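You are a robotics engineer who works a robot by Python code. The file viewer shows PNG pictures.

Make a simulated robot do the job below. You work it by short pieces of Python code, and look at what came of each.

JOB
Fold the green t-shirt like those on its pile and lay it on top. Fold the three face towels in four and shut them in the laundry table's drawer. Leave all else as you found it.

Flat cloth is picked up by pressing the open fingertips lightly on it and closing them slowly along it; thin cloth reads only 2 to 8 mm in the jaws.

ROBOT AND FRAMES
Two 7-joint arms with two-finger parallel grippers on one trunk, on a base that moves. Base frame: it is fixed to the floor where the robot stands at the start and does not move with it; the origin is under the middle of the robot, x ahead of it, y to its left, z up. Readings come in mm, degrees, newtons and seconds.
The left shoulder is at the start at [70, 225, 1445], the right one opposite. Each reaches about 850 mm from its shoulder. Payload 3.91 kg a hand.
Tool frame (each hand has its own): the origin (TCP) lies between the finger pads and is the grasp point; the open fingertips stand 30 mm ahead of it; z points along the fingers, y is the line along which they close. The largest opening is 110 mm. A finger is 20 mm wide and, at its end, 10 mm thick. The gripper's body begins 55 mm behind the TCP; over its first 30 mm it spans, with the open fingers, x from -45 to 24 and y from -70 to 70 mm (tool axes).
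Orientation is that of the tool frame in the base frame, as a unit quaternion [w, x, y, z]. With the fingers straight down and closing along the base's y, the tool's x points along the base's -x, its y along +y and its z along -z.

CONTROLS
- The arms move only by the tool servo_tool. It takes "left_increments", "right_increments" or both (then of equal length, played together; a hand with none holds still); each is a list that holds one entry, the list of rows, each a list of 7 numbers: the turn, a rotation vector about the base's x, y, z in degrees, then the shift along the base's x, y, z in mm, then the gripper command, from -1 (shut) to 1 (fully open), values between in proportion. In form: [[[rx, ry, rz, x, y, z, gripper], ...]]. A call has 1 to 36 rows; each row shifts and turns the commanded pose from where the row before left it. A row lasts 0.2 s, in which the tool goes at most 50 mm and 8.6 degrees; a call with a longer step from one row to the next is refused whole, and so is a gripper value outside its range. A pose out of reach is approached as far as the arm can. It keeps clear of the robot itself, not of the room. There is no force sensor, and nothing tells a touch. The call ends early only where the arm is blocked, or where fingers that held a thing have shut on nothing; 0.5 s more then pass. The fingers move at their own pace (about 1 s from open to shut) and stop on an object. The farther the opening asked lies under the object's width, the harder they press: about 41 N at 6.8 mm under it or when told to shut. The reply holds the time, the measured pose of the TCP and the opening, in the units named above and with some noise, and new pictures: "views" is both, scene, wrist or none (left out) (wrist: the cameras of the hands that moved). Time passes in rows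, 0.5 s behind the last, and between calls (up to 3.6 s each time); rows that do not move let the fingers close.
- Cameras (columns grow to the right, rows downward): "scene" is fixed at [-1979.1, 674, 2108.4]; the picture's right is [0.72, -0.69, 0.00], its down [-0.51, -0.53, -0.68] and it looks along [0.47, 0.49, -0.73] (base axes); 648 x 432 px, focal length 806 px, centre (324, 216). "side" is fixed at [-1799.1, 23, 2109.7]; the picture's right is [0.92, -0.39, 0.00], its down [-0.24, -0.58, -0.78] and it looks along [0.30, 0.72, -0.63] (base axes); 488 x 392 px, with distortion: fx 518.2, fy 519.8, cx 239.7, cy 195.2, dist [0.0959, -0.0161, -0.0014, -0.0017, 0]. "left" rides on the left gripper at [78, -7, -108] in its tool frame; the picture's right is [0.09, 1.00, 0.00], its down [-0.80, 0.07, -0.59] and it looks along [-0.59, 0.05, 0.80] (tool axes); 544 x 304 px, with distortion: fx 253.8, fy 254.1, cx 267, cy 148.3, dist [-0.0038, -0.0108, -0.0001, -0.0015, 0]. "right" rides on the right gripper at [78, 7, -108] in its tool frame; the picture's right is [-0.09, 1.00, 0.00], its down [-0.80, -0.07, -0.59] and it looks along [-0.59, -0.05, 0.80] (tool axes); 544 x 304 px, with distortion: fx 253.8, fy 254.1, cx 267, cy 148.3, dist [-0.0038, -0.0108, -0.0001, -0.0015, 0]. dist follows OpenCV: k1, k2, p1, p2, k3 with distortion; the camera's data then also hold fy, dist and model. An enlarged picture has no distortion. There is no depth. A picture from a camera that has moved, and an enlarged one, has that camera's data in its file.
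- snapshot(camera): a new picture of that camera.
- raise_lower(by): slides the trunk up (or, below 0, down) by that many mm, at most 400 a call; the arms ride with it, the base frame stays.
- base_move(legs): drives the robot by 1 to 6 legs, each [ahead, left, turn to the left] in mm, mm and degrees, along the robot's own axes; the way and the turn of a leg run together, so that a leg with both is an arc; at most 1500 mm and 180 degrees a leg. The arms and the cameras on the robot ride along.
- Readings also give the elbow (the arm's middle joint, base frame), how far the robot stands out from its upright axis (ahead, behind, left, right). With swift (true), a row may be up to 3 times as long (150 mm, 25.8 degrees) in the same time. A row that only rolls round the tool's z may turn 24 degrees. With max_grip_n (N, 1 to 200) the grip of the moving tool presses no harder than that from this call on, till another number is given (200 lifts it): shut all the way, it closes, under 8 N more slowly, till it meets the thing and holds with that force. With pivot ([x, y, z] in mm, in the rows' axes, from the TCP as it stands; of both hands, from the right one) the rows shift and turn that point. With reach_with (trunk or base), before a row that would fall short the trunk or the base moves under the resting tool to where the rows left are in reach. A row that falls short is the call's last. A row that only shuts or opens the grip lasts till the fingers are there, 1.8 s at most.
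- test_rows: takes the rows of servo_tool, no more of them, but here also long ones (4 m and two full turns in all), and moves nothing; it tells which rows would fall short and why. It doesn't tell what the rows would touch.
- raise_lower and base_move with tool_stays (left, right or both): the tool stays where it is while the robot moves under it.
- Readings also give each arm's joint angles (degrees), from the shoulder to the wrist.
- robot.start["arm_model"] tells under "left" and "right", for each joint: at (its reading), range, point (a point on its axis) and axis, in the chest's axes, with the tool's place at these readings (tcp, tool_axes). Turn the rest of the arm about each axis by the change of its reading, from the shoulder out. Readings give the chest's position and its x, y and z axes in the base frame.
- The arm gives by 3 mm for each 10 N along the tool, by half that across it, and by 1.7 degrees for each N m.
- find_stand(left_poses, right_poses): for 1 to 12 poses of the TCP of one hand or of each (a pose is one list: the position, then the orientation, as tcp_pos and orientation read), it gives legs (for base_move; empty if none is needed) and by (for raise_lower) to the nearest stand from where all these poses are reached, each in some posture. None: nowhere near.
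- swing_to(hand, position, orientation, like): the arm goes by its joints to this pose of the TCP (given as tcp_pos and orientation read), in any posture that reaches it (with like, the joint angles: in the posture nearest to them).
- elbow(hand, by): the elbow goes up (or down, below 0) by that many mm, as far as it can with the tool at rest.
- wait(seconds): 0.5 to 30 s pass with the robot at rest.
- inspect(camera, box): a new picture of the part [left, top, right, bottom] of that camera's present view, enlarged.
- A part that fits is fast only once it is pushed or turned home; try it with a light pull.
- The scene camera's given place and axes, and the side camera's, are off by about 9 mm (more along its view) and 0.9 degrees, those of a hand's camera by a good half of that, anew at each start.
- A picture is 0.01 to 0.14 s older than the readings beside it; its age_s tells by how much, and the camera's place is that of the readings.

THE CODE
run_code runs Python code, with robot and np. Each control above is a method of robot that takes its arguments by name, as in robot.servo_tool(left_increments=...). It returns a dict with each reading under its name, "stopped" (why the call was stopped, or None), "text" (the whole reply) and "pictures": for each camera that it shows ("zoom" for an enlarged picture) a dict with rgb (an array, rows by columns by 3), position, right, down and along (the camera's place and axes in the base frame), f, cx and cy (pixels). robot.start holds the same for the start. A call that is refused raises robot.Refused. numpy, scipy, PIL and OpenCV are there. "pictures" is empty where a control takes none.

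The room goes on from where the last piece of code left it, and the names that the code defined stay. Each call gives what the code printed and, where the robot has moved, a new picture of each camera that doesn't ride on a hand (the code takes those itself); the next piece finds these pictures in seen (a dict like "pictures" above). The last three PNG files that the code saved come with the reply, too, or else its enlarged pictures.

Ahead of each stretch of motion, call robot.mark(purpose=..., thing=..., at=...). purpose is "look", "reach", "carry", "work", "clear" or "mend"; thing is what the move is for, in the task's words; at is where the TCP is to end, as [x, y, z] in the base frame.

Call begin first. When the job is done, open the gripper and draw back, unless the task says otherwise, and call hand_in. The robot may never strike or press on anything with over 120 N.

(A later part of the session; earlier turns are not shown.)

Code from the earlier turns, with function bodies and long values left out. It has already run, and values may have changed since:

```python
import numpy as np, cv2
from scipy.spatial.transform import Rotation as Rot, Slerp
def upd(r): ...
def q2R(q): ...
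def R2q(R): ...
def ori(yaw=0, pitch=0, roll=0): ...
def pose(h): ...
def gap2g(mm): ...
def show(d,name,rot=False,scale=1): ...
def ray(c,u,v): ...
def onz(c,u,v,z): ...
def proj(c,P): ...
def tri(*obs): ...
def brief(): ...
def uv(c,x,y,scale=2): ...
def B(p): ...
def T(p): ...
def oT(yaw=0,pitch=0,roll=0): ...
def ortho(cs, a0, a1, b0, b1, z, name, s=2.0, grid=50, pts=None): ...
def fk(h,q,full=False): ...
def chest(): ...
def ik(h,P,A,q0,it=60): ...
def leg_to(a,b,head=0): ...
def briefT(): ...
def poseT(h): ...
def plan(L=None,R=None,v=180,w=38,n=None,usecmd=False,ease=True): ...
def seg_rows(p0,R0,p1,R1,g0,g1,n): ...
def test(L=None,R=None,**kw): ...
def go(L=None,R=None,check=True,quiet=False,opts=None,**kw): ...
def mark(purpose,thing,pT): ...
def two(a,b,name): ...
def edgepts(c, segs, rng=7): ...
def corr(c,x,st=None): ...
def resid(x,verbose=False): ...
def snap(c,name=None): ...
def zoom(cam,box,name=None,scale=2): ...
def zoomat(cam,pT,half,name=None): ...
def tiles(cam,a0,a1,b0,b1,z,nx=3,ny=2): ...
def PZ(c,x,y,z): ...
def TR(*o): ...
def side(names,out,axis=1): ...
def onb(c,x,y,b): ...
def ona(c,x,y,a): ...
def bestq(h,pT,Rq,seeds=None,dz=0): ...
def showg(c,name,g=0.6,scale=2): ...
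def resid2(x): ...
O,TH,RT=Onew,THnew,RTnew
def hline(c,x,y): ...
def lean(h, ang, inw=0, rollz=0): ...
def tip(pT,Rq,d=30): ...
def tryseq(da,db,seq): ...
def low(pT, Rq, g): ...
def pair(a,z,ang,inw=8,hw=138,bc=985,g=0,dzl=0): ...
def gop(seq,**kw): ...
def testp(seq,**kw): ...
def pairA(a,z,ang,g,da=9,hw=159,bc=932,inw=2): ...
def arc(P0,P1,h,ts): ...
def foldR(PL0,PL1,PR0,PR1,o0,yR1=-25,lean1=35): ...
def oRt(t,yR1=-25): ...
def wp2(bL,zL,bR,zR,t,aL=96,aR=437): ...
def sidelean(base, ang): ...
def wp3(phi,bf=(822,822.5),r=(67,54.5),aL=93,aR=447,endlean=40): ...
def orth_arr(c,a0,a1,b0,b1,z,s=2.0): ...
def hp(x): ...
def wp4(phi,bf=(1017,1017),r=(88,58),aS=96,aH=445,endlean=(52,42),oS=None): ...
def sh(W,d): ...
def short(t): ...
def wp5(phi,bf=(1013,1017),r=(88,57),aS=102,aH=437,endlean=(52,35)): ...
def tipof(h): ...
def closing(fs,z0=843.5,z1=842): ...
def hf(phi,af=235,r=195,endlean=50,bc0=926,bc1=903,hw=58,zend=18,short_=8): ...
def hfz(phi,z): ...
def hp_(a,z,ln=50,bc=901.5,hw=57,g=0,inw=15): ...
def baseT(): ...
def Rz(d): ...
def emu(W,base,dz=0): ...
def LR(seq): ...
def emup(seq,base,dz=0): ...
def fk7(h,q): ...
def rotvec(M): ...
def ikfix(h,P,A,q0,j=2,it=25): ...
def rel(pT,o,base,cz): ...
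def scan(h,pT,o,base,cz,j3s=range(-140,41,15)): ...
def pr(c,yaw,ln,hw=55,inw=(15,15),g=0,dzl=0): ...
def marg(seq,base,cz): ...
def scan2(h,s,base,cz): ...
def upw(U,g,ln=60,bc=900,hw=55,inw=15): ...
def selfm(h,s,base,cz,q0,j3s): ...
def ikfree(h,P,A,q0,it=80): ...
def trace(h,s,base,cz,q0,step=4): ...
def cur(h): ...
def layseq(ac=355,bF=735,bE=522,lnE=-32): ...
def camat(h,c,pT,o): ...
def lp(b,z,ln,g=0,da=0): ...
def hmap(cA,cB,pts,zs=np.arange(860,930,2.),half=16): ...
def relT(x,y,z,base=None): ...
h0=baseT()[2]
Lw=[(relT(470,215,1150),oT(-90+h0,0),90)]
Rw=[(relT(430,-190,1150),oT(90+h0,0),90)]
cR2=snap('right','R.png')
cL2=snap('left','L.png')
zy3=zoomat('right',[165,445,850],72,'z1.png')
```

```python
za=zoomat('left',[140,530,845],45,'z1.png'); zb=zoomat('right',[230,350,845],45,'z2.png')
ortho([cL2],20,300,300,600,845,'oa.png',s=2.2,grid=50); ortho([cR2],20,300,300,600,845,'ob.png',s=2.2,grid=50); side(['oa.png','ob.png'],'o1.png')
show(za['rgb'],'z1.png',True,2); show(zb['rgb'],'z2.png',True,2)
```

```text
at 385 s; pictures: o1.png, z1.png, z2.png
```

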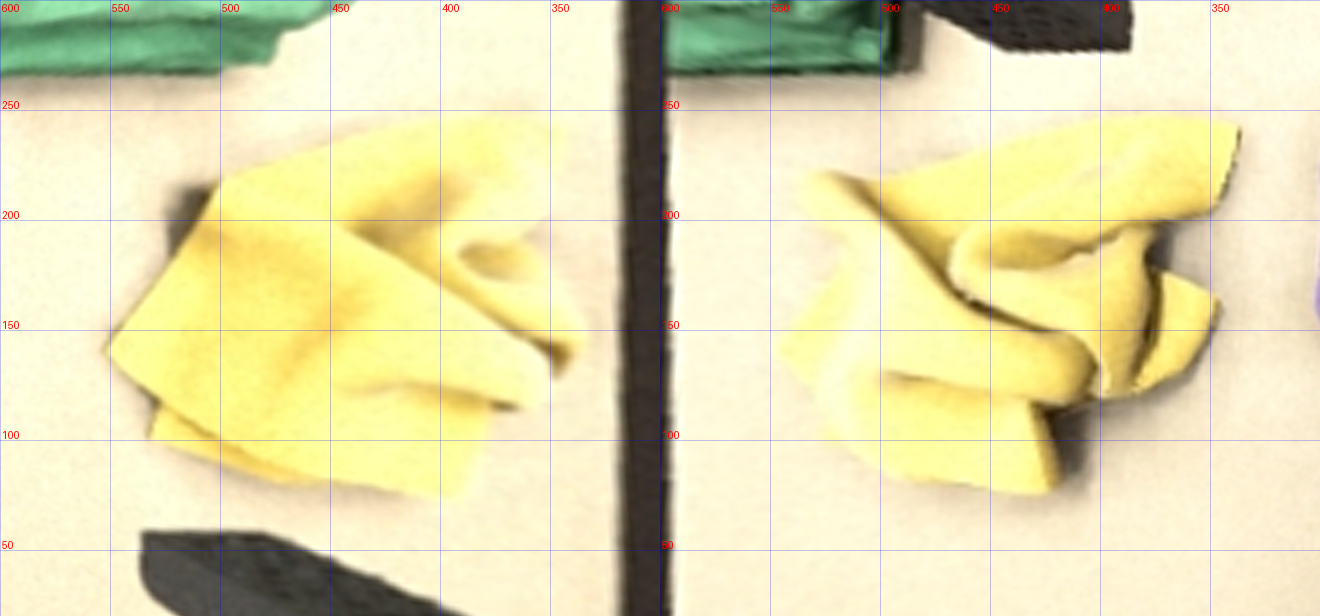

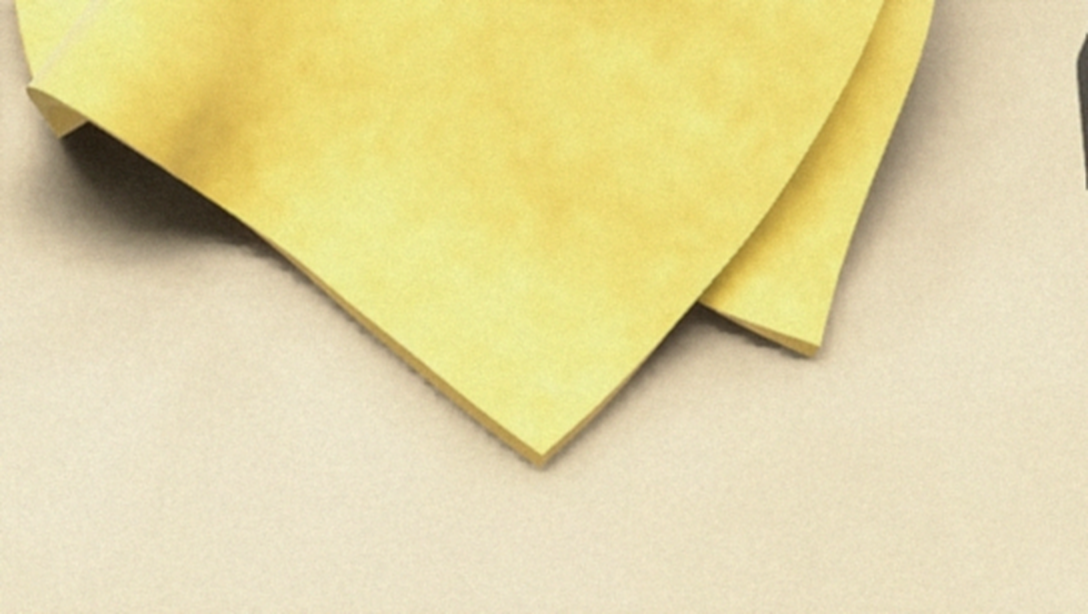

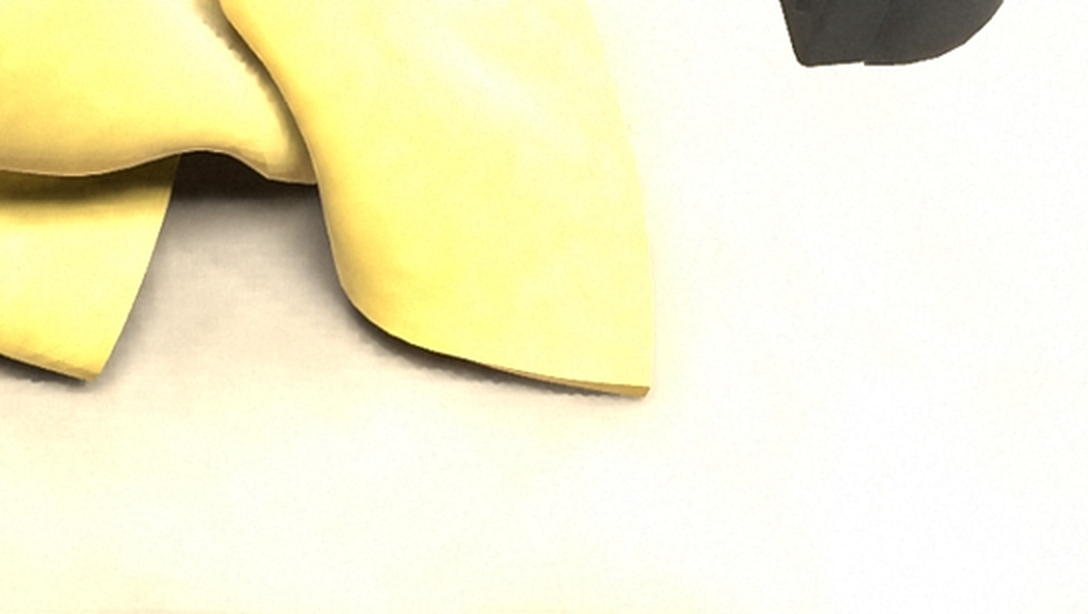

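```python
print(PZ(za,542,455,844),PZ(za,240,215,846),PZ(za,700,300,848),PZ(zb,650,387,844),PZ(zb,640,180,844),PZ(zb,450,355,846))
def pin(h,E,nang,g=28,tilt=6,yaw=None,z=841.2,out=3,toe=0):
    # pinch across an edge at E (a,b); nang: heading of the edge's outward normal; returns fn(f, dz) -> waypoint
    n=Rz(nang).apply([1,0,0]); yaw=(nang-90 if h=='left' else nang+90) if yaw is None else yaw
    o=Rot.from_rotvec(RT.apply(np.cross([0,0,1],n))*np.radians(tilt))*oT(yaw,toe)
    c0=np.array([E[0],E[1],z])+n*(out-g/2)
    def w(f=0,dz=0,gg=None): return (tip(c0-n*f*(g/2-2.5)+[0,0,dz],o),o,g*(1-f) if gg is None else gg)
    return w
A_=PZ(zb,650,387,844); B_=PZ(za,542,455,844)
wR=pin('right',(A_[0]+2,A_[1]+16),-4); e=PZ(za,240,215,846)[:2]-B_[:2]; e/=np.linalg.norm(e); nB=np.degrees(np.arctan2(e[1],e[0]))+90; print(e,nB)
wL=pin('left',B_[:2]+16*e,nB)
print((RT.inv()*wR()[1]).as_matrix().round(2),(RT.inv()*wL()[1]).as_matrix().round(2))
print(short(test([wL(0,60),wL(0,0)],[wR(0,60),wR(0,0)])))
mark('reach','yellow face towel',wR()[0])
go([wL(0,70),wL(0,16)],[wR(0,70),wR(0,16)],v=200)
cR=snap('right','R.png'); cL=snap('left','L.png')
```

```text
[140.7 551.3 844. ] [186.7 517.5 846. ] [118.5 527.  848. ] [242.1 337.9 844. ] [247.5 370.  844. ] [213.9 344.4 846. ]
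[ 0.80584769 -0.59212287] 53.69220128819756
[[-0.07 -0.99 -0.1 ]
 [-1.    0.07  0.01]
 [ 0.    0.1  -0.99]] [[-0.81  0.59 -0.06]
 [ 0.59  0.8  -0.08]
 [-0.   -0.1  -0.99]]
(10, 'every row is in reach')
left [150.1 537.4 887. ] z [-0.06 -0.09 -0.99] y [ 0.59  0.8  -0.11] gap 28.0 J [67.6, 18.9, -114.8, 71.4, -51.2, -5.0, 107.0] elb [  40.  754. 1323.]
right [236.9 354.5 886.5] z [-0.1   0.01 -0.99] y [-0.99  0.07  0.1 ] gap 28.2 J [69.0, 0.0, -126.2, 37.3, -54.1, 17.2, 51.9] elb [  52.  240. 1323.]
t 388.2 base [-291.  447.] 0.5 chest z 1441.3 stopped None
at 388 s; pictures: scene, side, R.png, L.png
```

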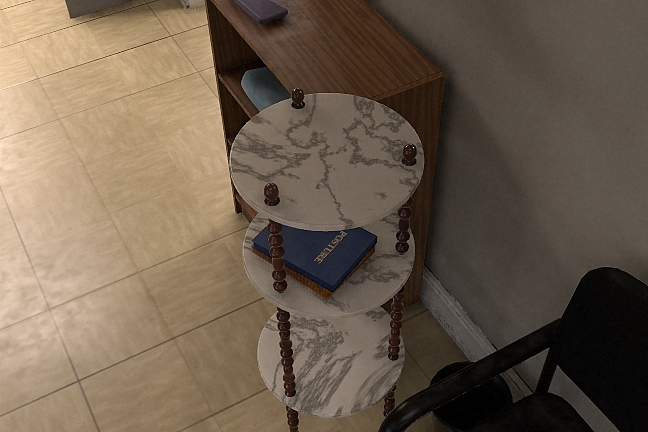

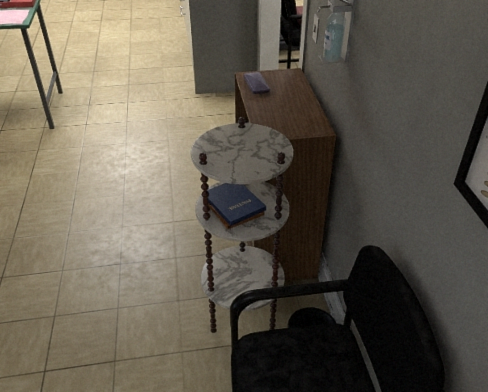

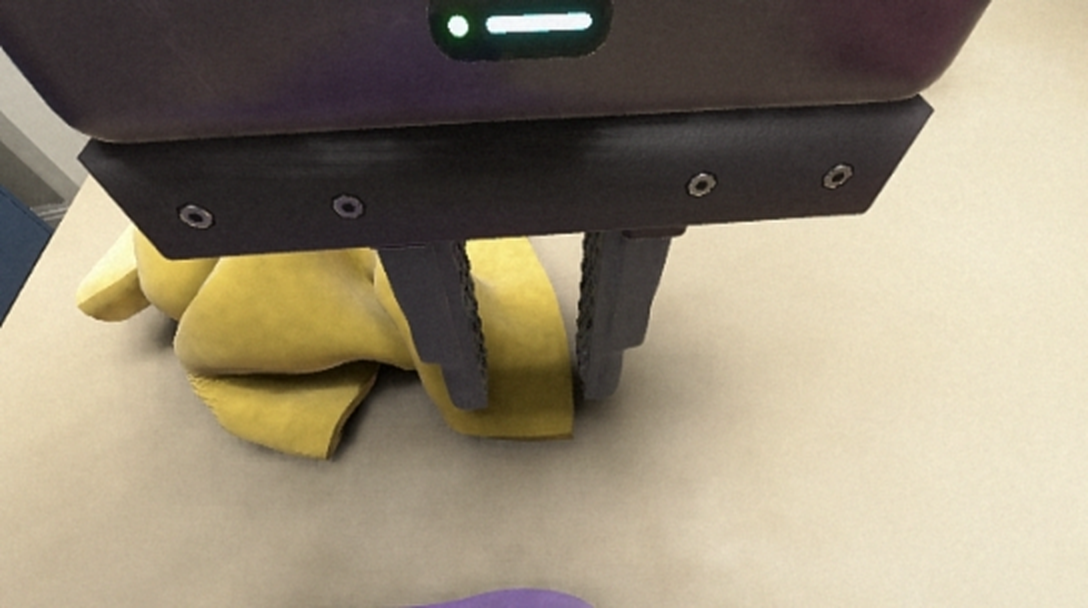

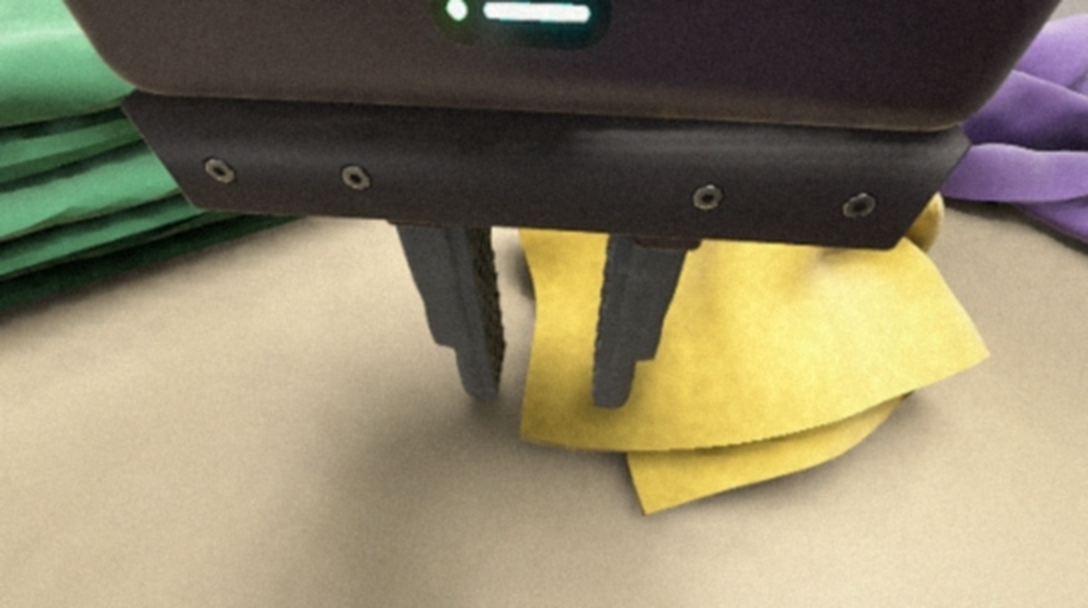

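```python
print(PZ(cR,573,432,844),PZ(cR,573,350,844),PZ(cL,521,438,844),PZ(cL,529,360,845))
def doclose(wl=None,wr=None,N=5):
    L=[wl(k/N) for k in range(1,N+1)]+[wl(1)] if wl else None; R=[wr(k/N) for k in range(1,N+1)]+[wr(1)] if wr else None
    go(L,R,n=[1]*(N+1),usecmd=True,ease=False)
go([wL(0,5),wL()],[wR(0,5),wR()],v=50,quiet=True); print(tipof('left'),tipof('right'))
doclose(wL,wR); print(tipof('left'),tipof('right'))
c1=zoomat('right',[228,354,848],45,'z1.png'); c2=zoomat('left',[142,528,848],45,'z2.png')
```

```text
[243.2 339.1 844. ] [248.9 369.  844. ] [138.7 548.9 844. ] [161.7 532.8 845. ]
[147.03765554 532.76200125 842.96724421] [233.64936649 355.41024704 842.4512657 ]
left [144.1 527.7 873.5] z [-0.06 -0.08 -0.99] y [ 0.59  0.8  -0.1 ] gap 4.5 J [65.5, 16.8, -114.7, 68.7, -50.3, -5.7, 106.7] elb [  37.  743. 1313.]
right [225.4 356.  873.1] z [-0.1   0.01 -0.99] y [-0.99  0.07  0.1 ] gap 5.8 J [67.3, 0.1, -125.8, 37.3, -53.2, 15.9, 51.9] elb [  48.  240. 1315.]
t 390.5 base [-291.  447.] 0.5 chest z 1441.4 stopped None
[142.34472104 525.18801678 843.65898792] [222.22023842 356.19264003 843.26511188]
at 390 s; pictures: scene, side, z1.png, z2.png
```

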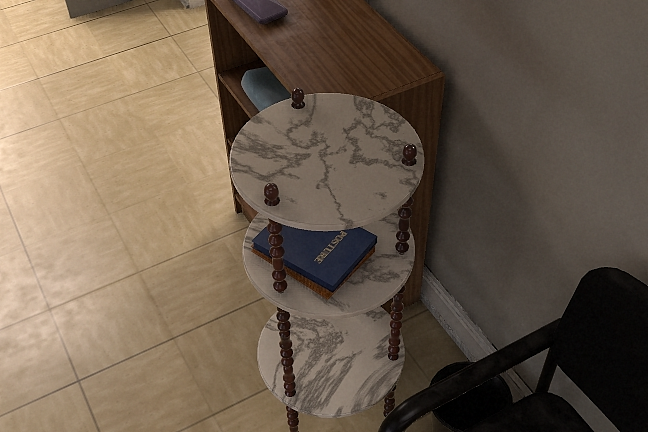

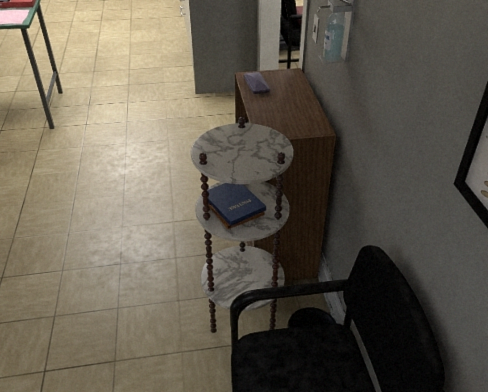

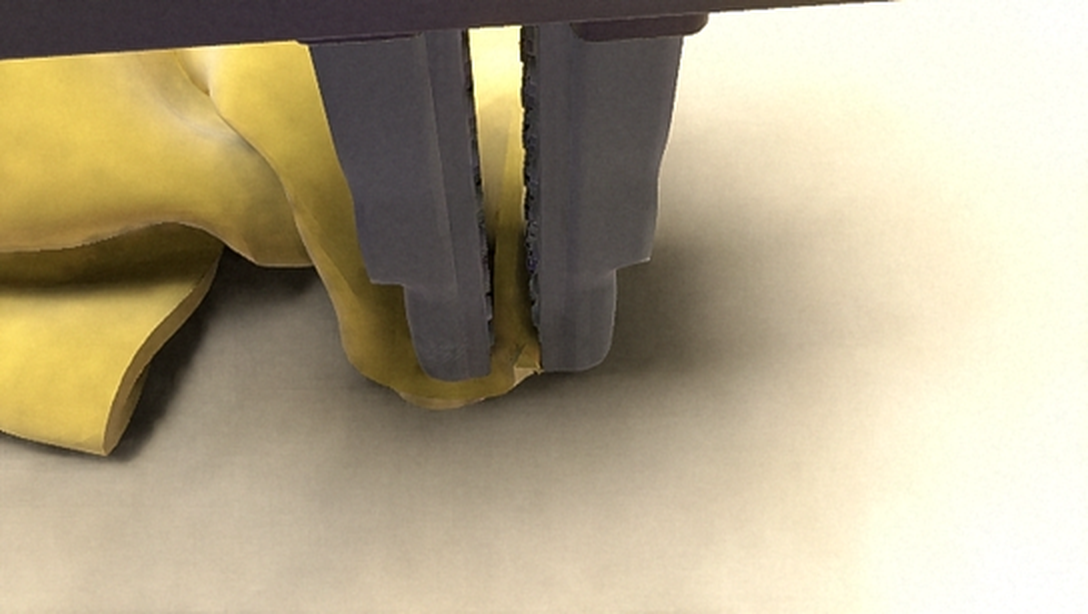

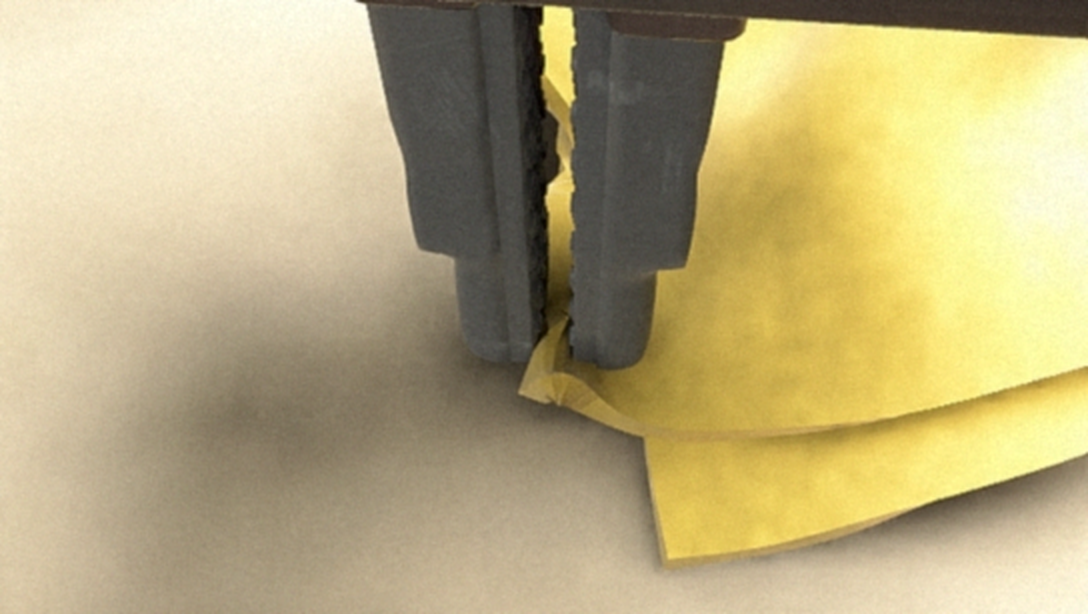

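```python
mark('work','yellow face towel (shake out and fold in half)',[0,500,880])
oL=oT(-62,0); 
Lw=[(tip([148,532,900],oT(-45,0)),oT(-45,0),0),(tip([150,555,1030],oT(-75,4)),oT(-75,4),0),pr([140,450,1175],0,0,hw=120,inw=(6,6))[0]]
Rw=[(tip([215,352,900],oT(90,0)),oT(90,0),0),(tip([180,338,1030],oT(90,4)),oT(90,4),0),pr([140,450,1175],0,0,hw=120,inw=(6,6))[1]]
go(Lw,Rw,v=170,usecmd=True)
cR=snap('right','R.png'); cL=snap('left','L.png')
```

```text
left [ 139.2  572.6 1204.7] z [ 0.   -0.1  -0.99] y [1. 0. 0.] gap 2.5 J [111.7, 39.7, -110.3, 114.4, -71.7, 13.8, 74.6] elb [   3.  851. 1524.]
right [ 138.4  327.9 1205.7] z [ 0.    0.1  -0.99] y [-1.    0.01 -0.  ] gap 5.2 J [111.0, 39.7, -109.3, 114.6, -72.4, 13.6, 75.1] elb [   5.   47. 1522.]
t 393.8 base [-291.  447.] 0.5 chest z 1440.4 stopped None
at 395 s; pictures: scene, side, R.png, L.png
```

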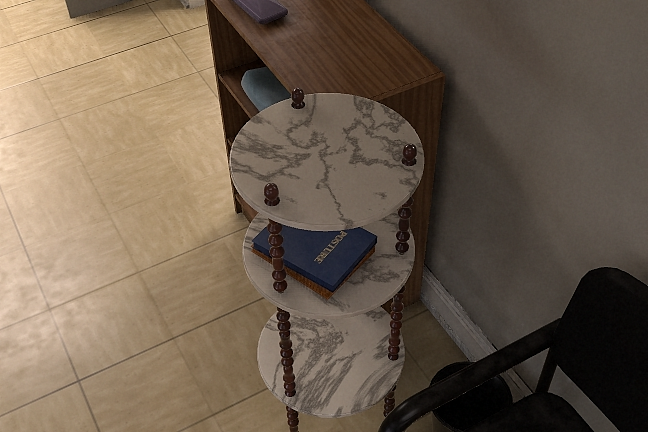

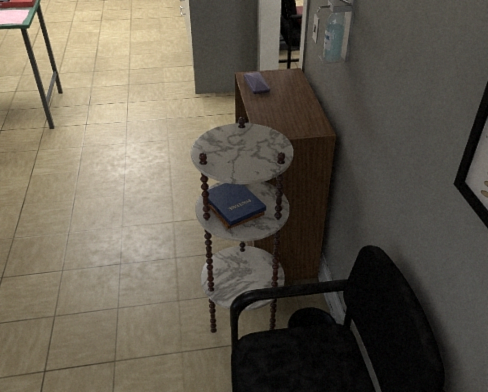

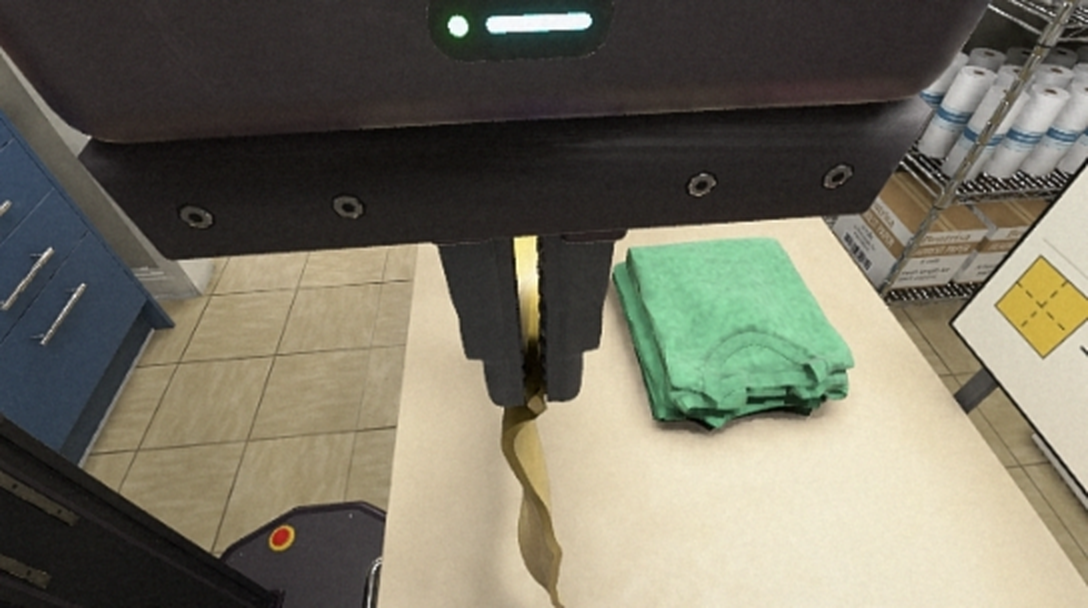

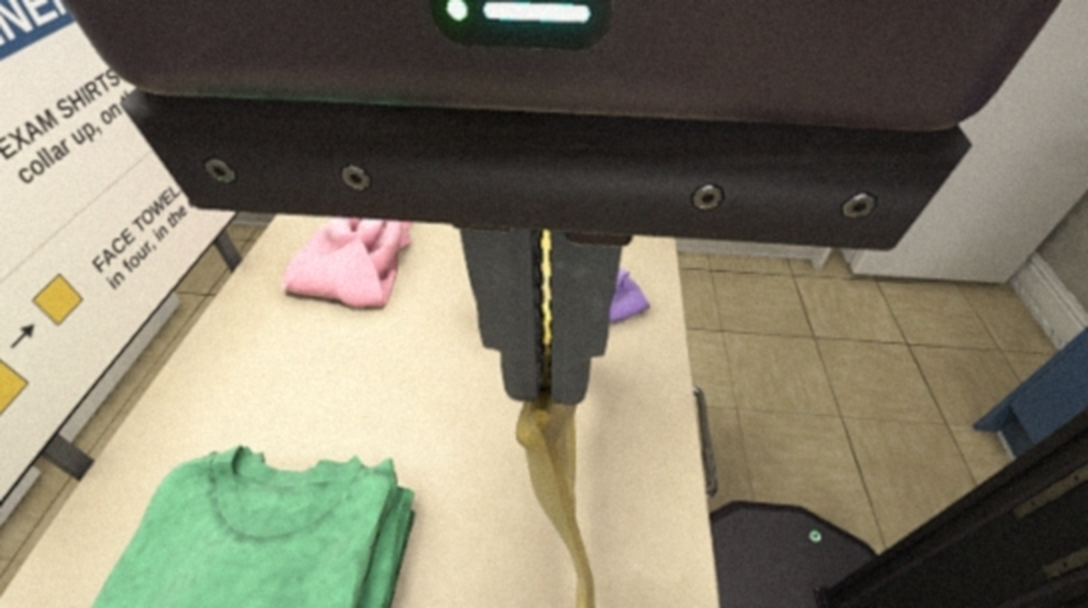

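```python
c1=zoom('right',[380,330,700,608],'z1.png'); c2=zoom('left',[390,330,710,608],'z2.png')
```

```text
at 395 s; pictures: z1.png, z2.png
```

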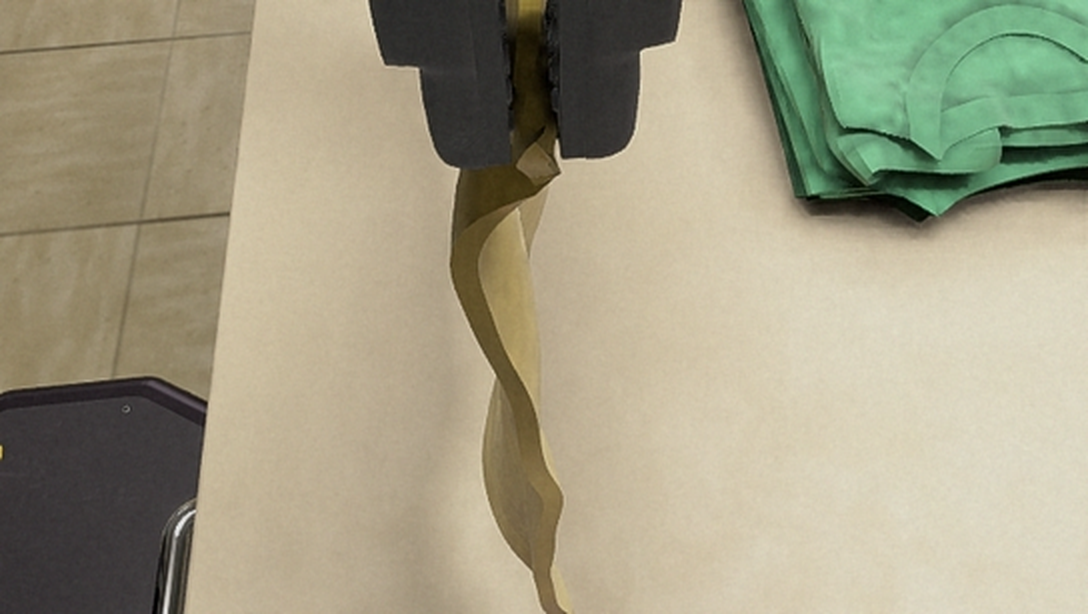

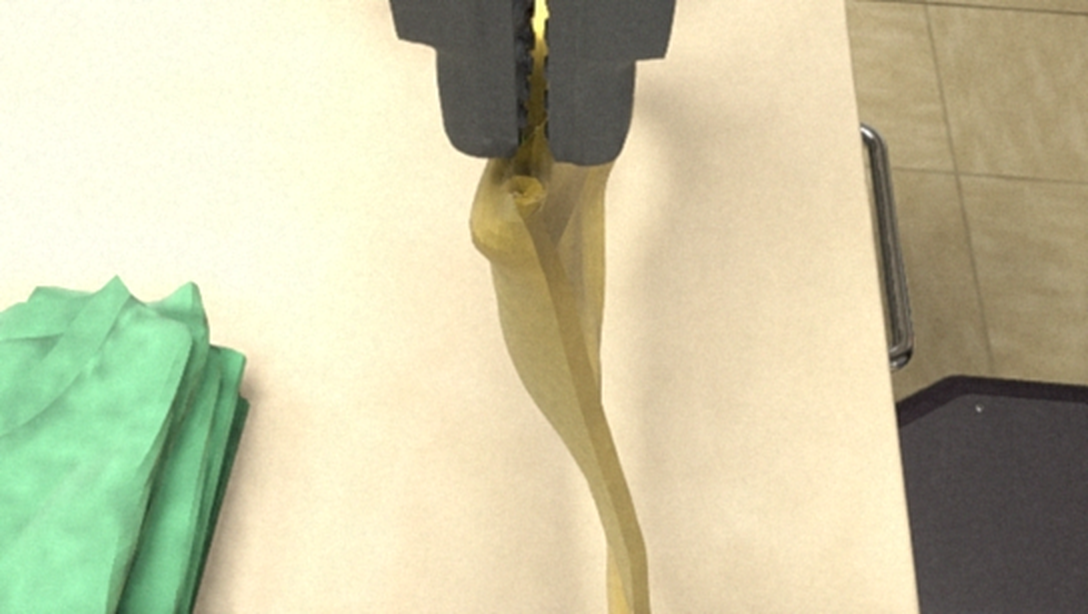

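```python
top=TR((za,30,88),(zy3,728,22)); print(top)
pts=[PZ(za,542,455,844),PZ(za,240,215,847),top[0],PZ(za,62,130,845),PZ(zy3,800,245,844),PZ(zy3,900,400,844),PZ(zb,640,180,844),PZ(zb,650,387,844)]
print(np.array(pts)); print(sum(np.linalg.norm(np.array(pts[i+1])-pts[i]) for i in range(len(pts)-1)))
# handle of the drawer
print(TR((c2,865,130),(c1,190,503)),PZ(c2,870,130,770),PZ(c2,905,362,770))
```

```text
(array([216.8, 512.4, 870.1]), [0.9, 0.9])
[[140.7 551.3 844. ]
 [186.7 518.  847. ]
 [216.8 512.4 870.1]
 [215.  504.6 845. ]
 [228.2 462.4 844. ]
 [243.9 417.4 844. ]
 [247.5 370.  844. ]
 [242.1 337.9 844. ]]
293.54154003110773
(array([ 13.2, 373.4, 889.4]), [0.1, 0.1]) [-23.  290.6 770. ] [-26.3 425.6 770. ]
at 395 s; pictures: none, as the robot has not moved
```

```python
def tw(a,z,ln=0,bc=592,hw=127,g=0,inw=6): return pr([a,bc,z],0,ln,hw=hw,inw=(inw,inw),g=g)
upd(robot.base_move(legs=[leg_to(-360,490,0)])); briefT()
ph1=[tw(-5,1150,8,bc=570),tw(-22,1097,8),tw(20,1093,2),tw(85,1068,-8),tw(125,1010,-6)]
ph2=[tw(100,992,6),tw(50,962,24),tw(5,910,40),tw(-16,856,50)]
rel_=[tw(-16,856,50,g=20),tw(-45,870,50,g=20),tw(-45,930,30,g=30)]
print(short(testp(ph1+ph2+rel_)))
gop(ph1,v=140)
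cR=snap('right','R.png'); cL=snap('left','L.png')
```

```text
left [  68.   614.1 1206. ] z [ 0.01 -0.11 -0.99] y [ 1.   -0.01  0.01] gap 2.5 J [111.7, 39.9, -110.3, 114.4, -71.6, 13.8, 74.1] elb [ -63.  892. 1523.]
right [  64.9  369.1 1207.5] z [ 0.01  0.1  -1.  ] y [-1.    0.01 -0.  ] gap 5.2 J [111.0, 39.6, -109.3, 114.5, -72.4, 13.6, 75.0] elb [ -66.   87. 1522.]
t 396.9 base [-365.  492.] -0.6 chest z 1440.4 stopped None
(28, [('right', '23', 'joint 3 at its end (1 ', '29.0')])
left [ 133.5  719.4 1037.4] z [-0.11 -0.1  -0.99] y [ 0.99  0.   -0.11] gap 2.5 J [93.3, 40.0, -122.2, 86.0, -59.8, 12.7, 47.3] elb [ -49.  893. 1443.]
right [ 133.6  459.  1036.5] z [-0.1   0.11 -0.99] y [-0.99 -0.    0.11] gap 5.2 J [89.8, 11.5, -118.0, 76.1, -59.2, 14.1, 66.7] elb [   3.  221. 1430.]
t 401.6 base [-364.  492.] -0.6 chest z 1439.6 stopped None
at 402 s; pictures: scene, side, R.png, L.png
```

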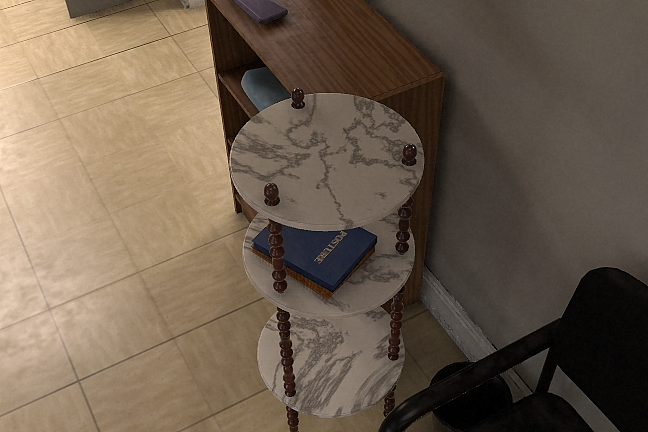

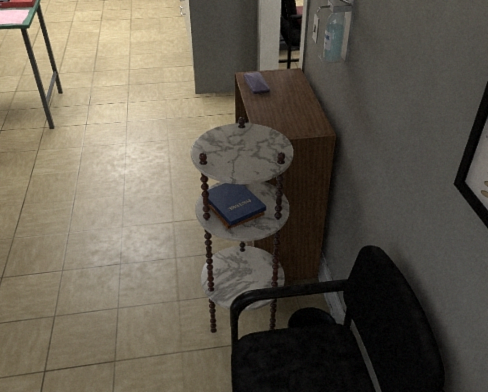

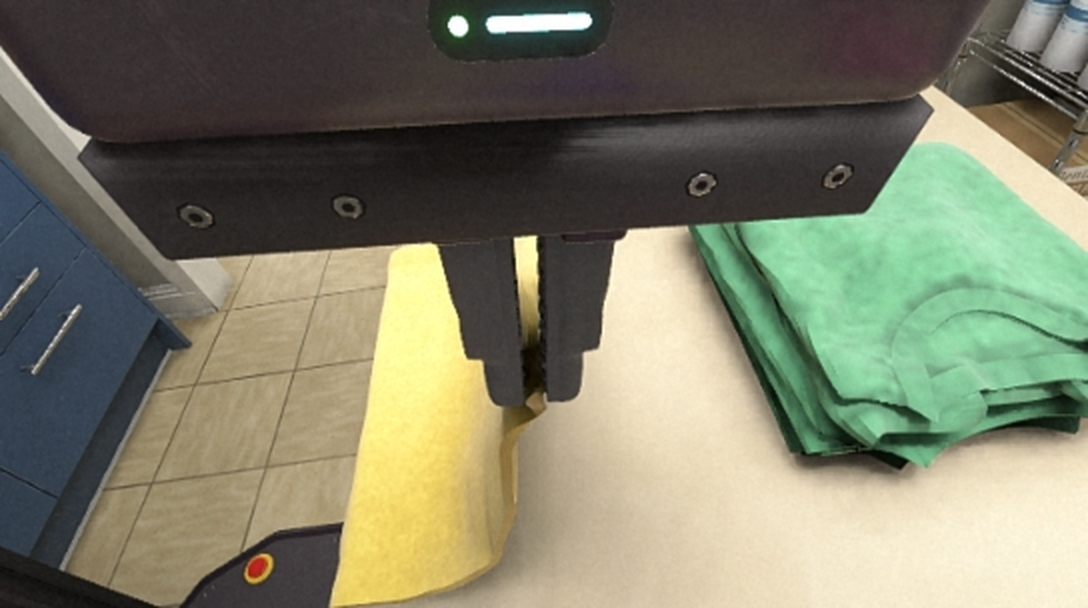

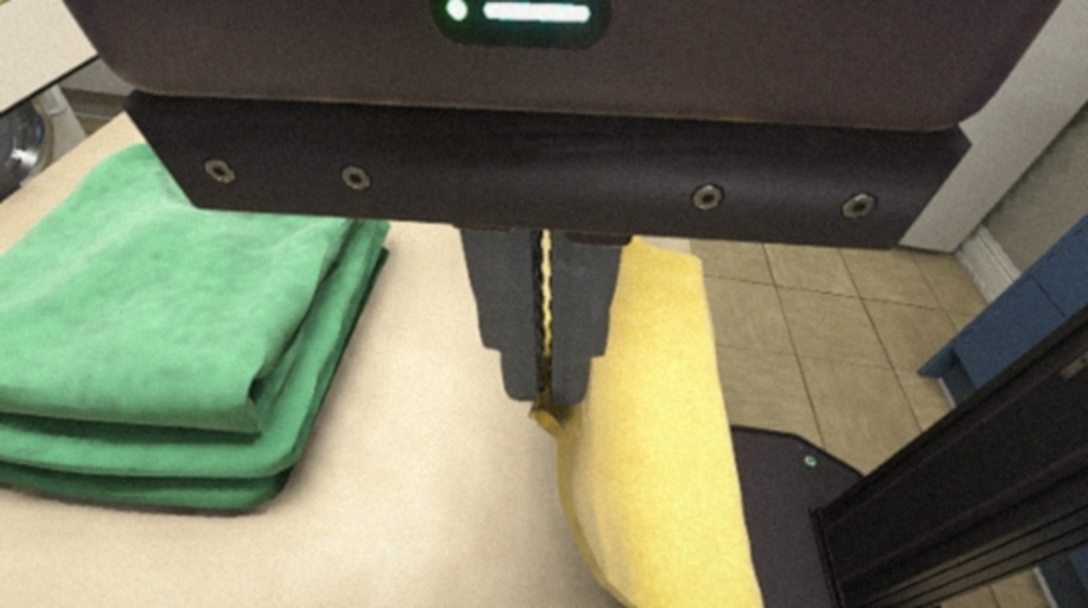

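```python
for z in [843,835,825]:
    print(z,PZ(cR,332,603,z),PZ(cR,362,430,z),PZ(cR,392,255,z),PZ(cL,701,260,z),PZ(cL,727,430,z),PZ(cL,757,600,z))
print('edge',PZ(cR,398,245,840),PZ(cL,690,245,840))
c1=zoom('right',[250,420,580,608],'z1.png'); c2=zoom('left',[600,210,800,320],'z2.png'); c3=zoom('right',[320,210,520,320],'z3.png')
```

```text
843 [ -4.  448.7 843. ] [ -3.6 554.2 843. ] [ -4.1 734.7 843. ] [ -5.3 453.8 843. ] [ -3.7 626.7 843. ] [ -5.1 730.4 843. ]
835 [ -7.9 450.9 835. ] [ -7.6 559.2 835. ] [ -8.1 744.6 835. ] [ -9.1 444.2 835. ] [ -7.4 621.8 835. ] [ -8.9 728.3 835. ]
825 [-12.8 453.6 825. ] [-12.5 565.5 825. ] [-13. 757. 825.] [-13.9 432.3 825. ] [-12.1 615.7 825. ] [-13.6 725.6 825. ]
edge [ -1.4 751.9 840. ] [  1.6 430.9 840. ]
at 402 s; pictures: z1.png, z2.png, z3.png
```

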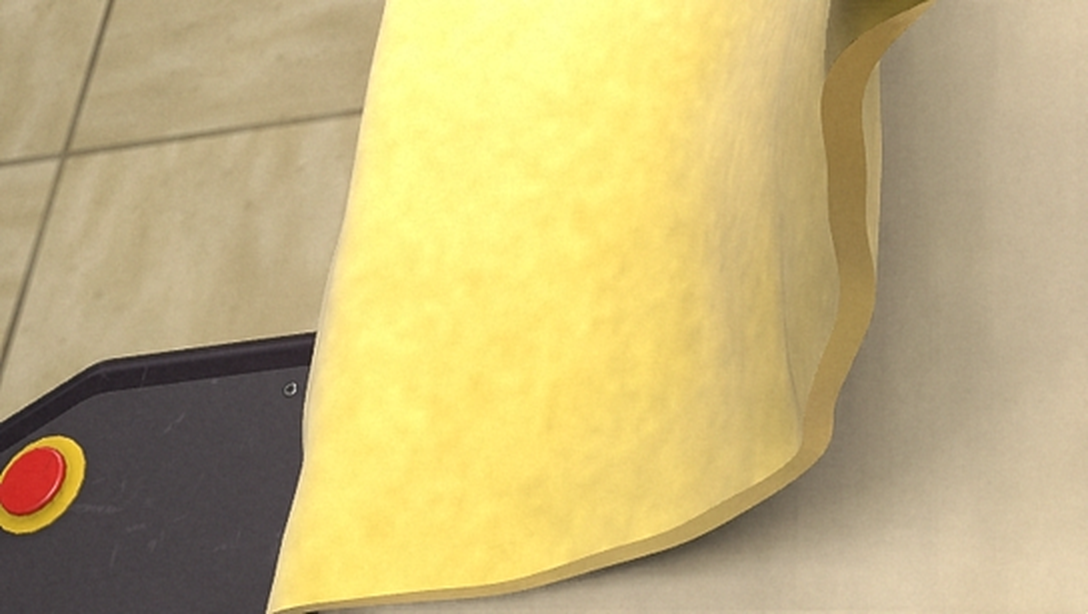

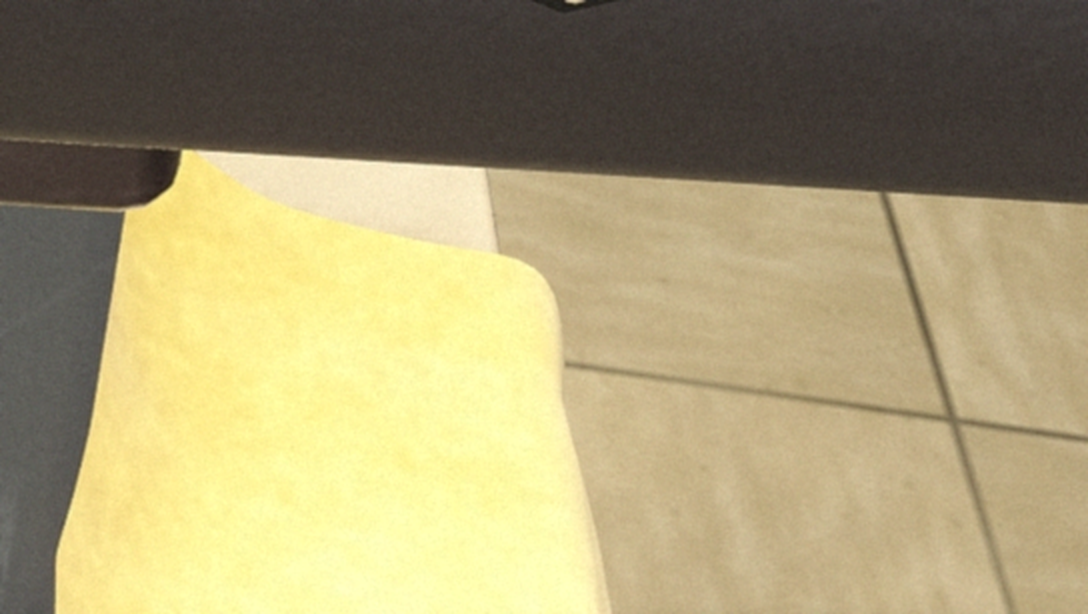

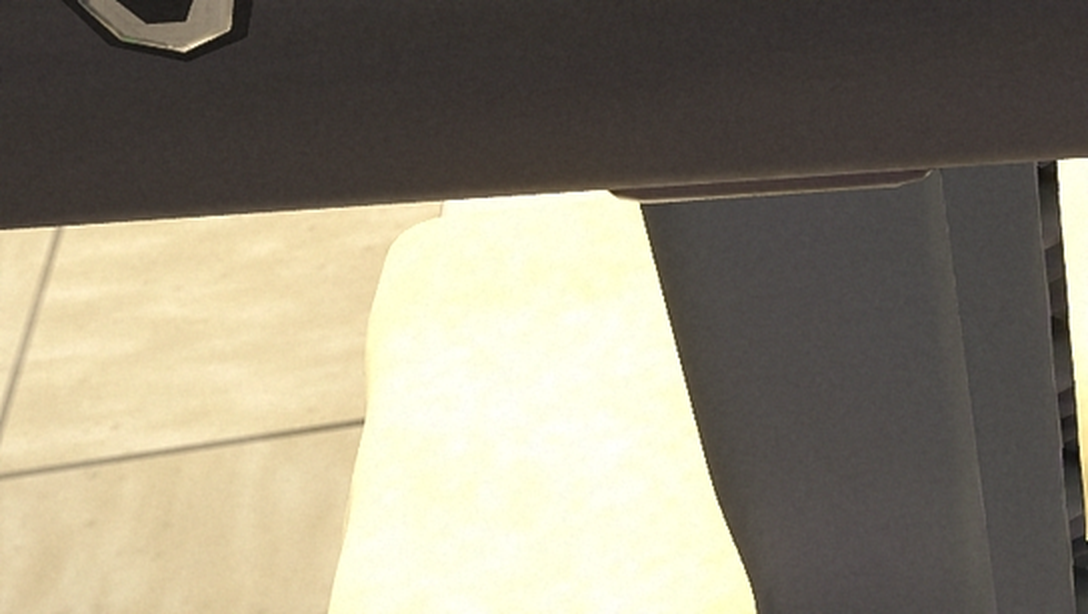

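```python
px=[(930,5),(850,60),(835,150),(850,290),(815,420),(800,465),(680,535),(530,580),(400,598),(300,608)]
for b_ in [448,452]:
    P=np.array([onb(c1,*p,b_) for p in px]); print(P[:,[0,2]].round().tolist(), np.linalg.norm(np.diff(P,axis=0),axis=1).sum())
```

```text
[[129.0, 1004.0], [120.0, 996.0], [115.0, 978.0], [110.0, 940.0], [97.0, 896.0], [91.0, 877.0], [66.0, 850.0], [36.0, 836.0], [14.0, 836.0], [-2.0, 838.0]] 243.41082465706967
[[128.0, 998.0], [118.0, 989.0], [114.0, 970.0], [108.0, 930.0], [95.0, 884.0], [88.0, 864.0], [62.0, 835.0], [31.0, 821.0], [7.0, 821.0], [-10.0, 823.0]] 255.79459783762064
at 402 s; pictures: none, as the robot has not moved
```

```python
gop([tw(185,995,-12)],v=100)
cR=snap('right','R.png'); cL=snap('left','L.png')
c2=zoom('left',[620,210,880,360],'z2.png')
```

```text
left [ 191.8  722.5 1024.7] z [-0.21 -0.11 -0.97] y [ 0.98  0.   -0.21] gap 2.5 J [88.7, 24.7, -124.9, 57.9, -64.3, 28.8, 37.2] elb [ -11.  823. 1422.]
right [ 190.4  462.5 1024.8] z [-0.2   0.11 -0.97] y [-0.98 -0.    0.21] gap 5.2 J [85.5, -3.3, -124.9, 44.4, -63.3, 33.5, 53.6] elb [   3.  296. 1405.]
t 403.5 base [-364.  492.] -0.6 chest z 1439.6 stopped None
at 404 s; pictures: scene, side, R.png, L.png, z2.png
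```

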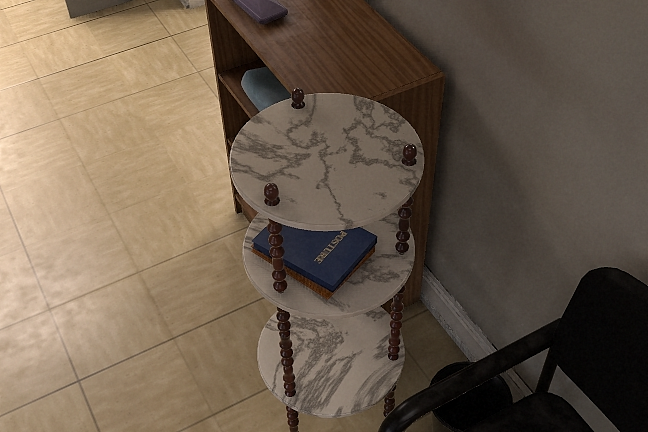

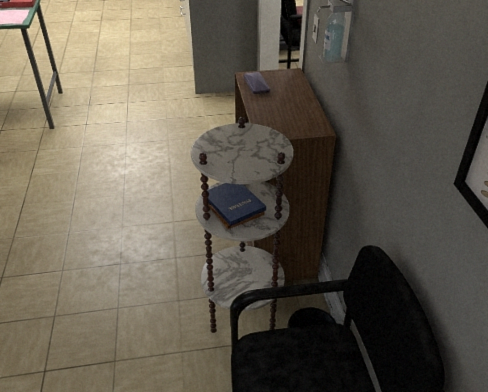

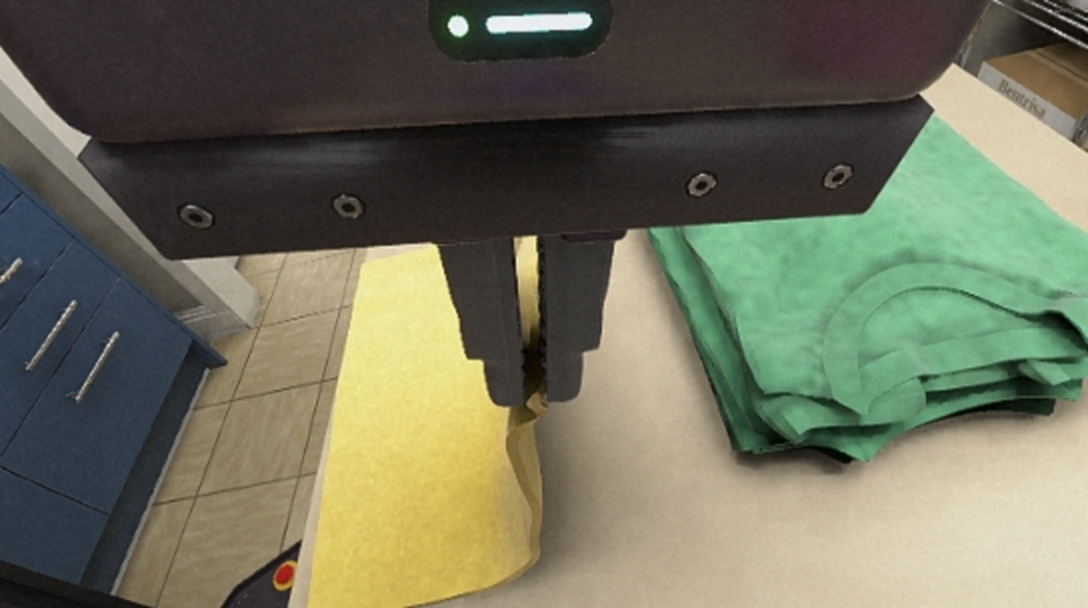

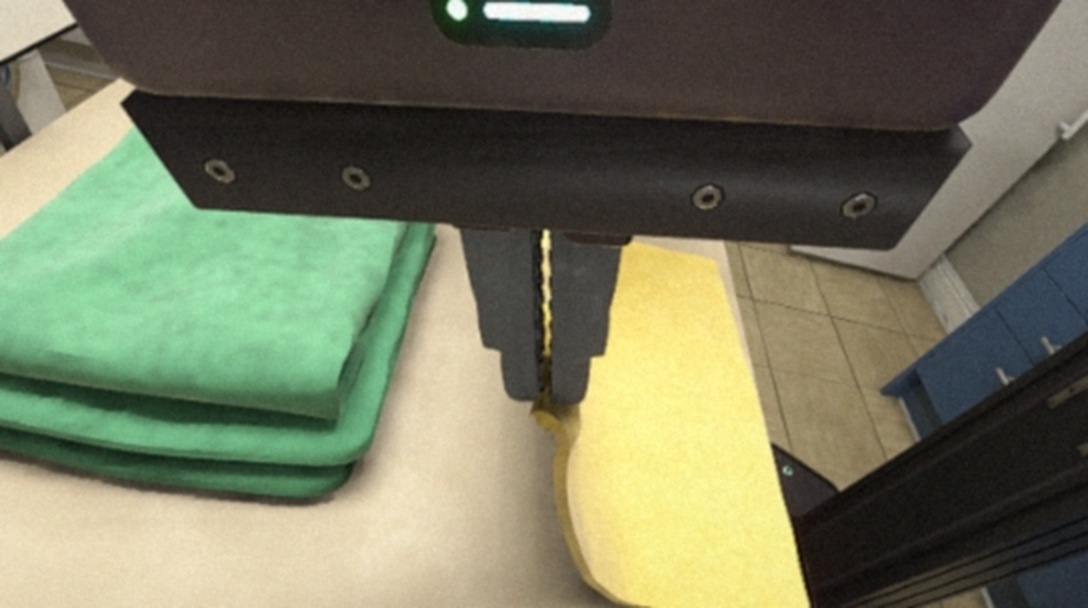

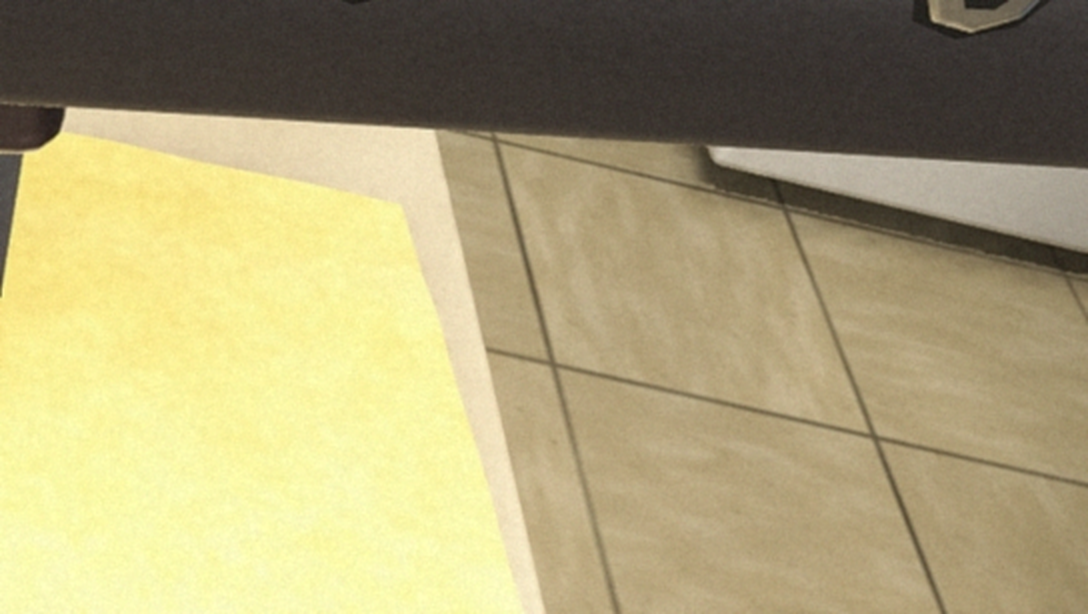

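```python
hR=PZ(c2,402,207,844); hL=PZ(cR,362,264,844); print(hR,hL,PZ(cR,335,410,844),PZ(cL,770,440,844),PZ(cR,308,604,844),PZ(cL,807,604,844))
print('sides',PZ(cR,440,601,844),PZ(cR,440,246,846),PZ(cL,640,244,846),PZ(cL,640,606,844))
```

```text
[ 19.1 446.7 844. ] [  3.7 736.8 844. ] [  9.  579.3 844. ] [  3.5 628.8 844. ] [ 18.2 453.3 844. ] [  3.1 730.1 844. ]
sides [ 95.6 444.3 844. ] [ 80.9 733.7 846. ] [ 92.4 452.3 846. ] [101.3 743.6 844. ]
at 404 s; pictures: none, as the robot has not moved
```

```python
def tw(a,z,ln=0,bc=592,hw=127,g=0,inw=6,yaw=0): return pr([a,bc,z],yaw,ln,hw=hw,inw=(inw,inw),g=g)
ph2=[tw(150,992,-2,yaw=1),tw(100,972,12,yaw=2),tw(55,935,28,yaw=3.5),tw(28,890,40,yaw=4.5),tw(20,857,46,yaw=4.9)]
rel_=[tw(21,861,46,g=16,yaw=4.9),tw(-2,876,46,g=16,yaw=4.9),tw(-10,930,30,g=30,yaw=3)]
print(short(testp(ph2+rel_,v=130)))
gop(ph2,v=130,usecmd=True)
cR=snap('right','R.png'); cL=snap('left','L.png')
```

```text
(19, 'every row is in reach')
left [-13.3 720.5 878.4] z [ 0.72 -0.05 -0.69] y [0.69 0.06 0.72] gap 2.5 J [37.0, 51.9, -123.6, 97.9, 49.4, -40.6, -10.5] elb [-179.  940. 1275.]
right [  8.8 461.3 878.7] z [ 0.7   0.16 -0.69] y [-0.69 -0.06 -0.72] gap 5.2 J [61.7, 10.9, -146.5, 91.4, 19.3, -65.2, 33.3] elb [ -41.  217. 1285.]
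t 407.9 base [-364.  492.] -0.6 chest z 1439.6 stopped None
at 408 s; pictures: scene, side, R.png, L.png
```

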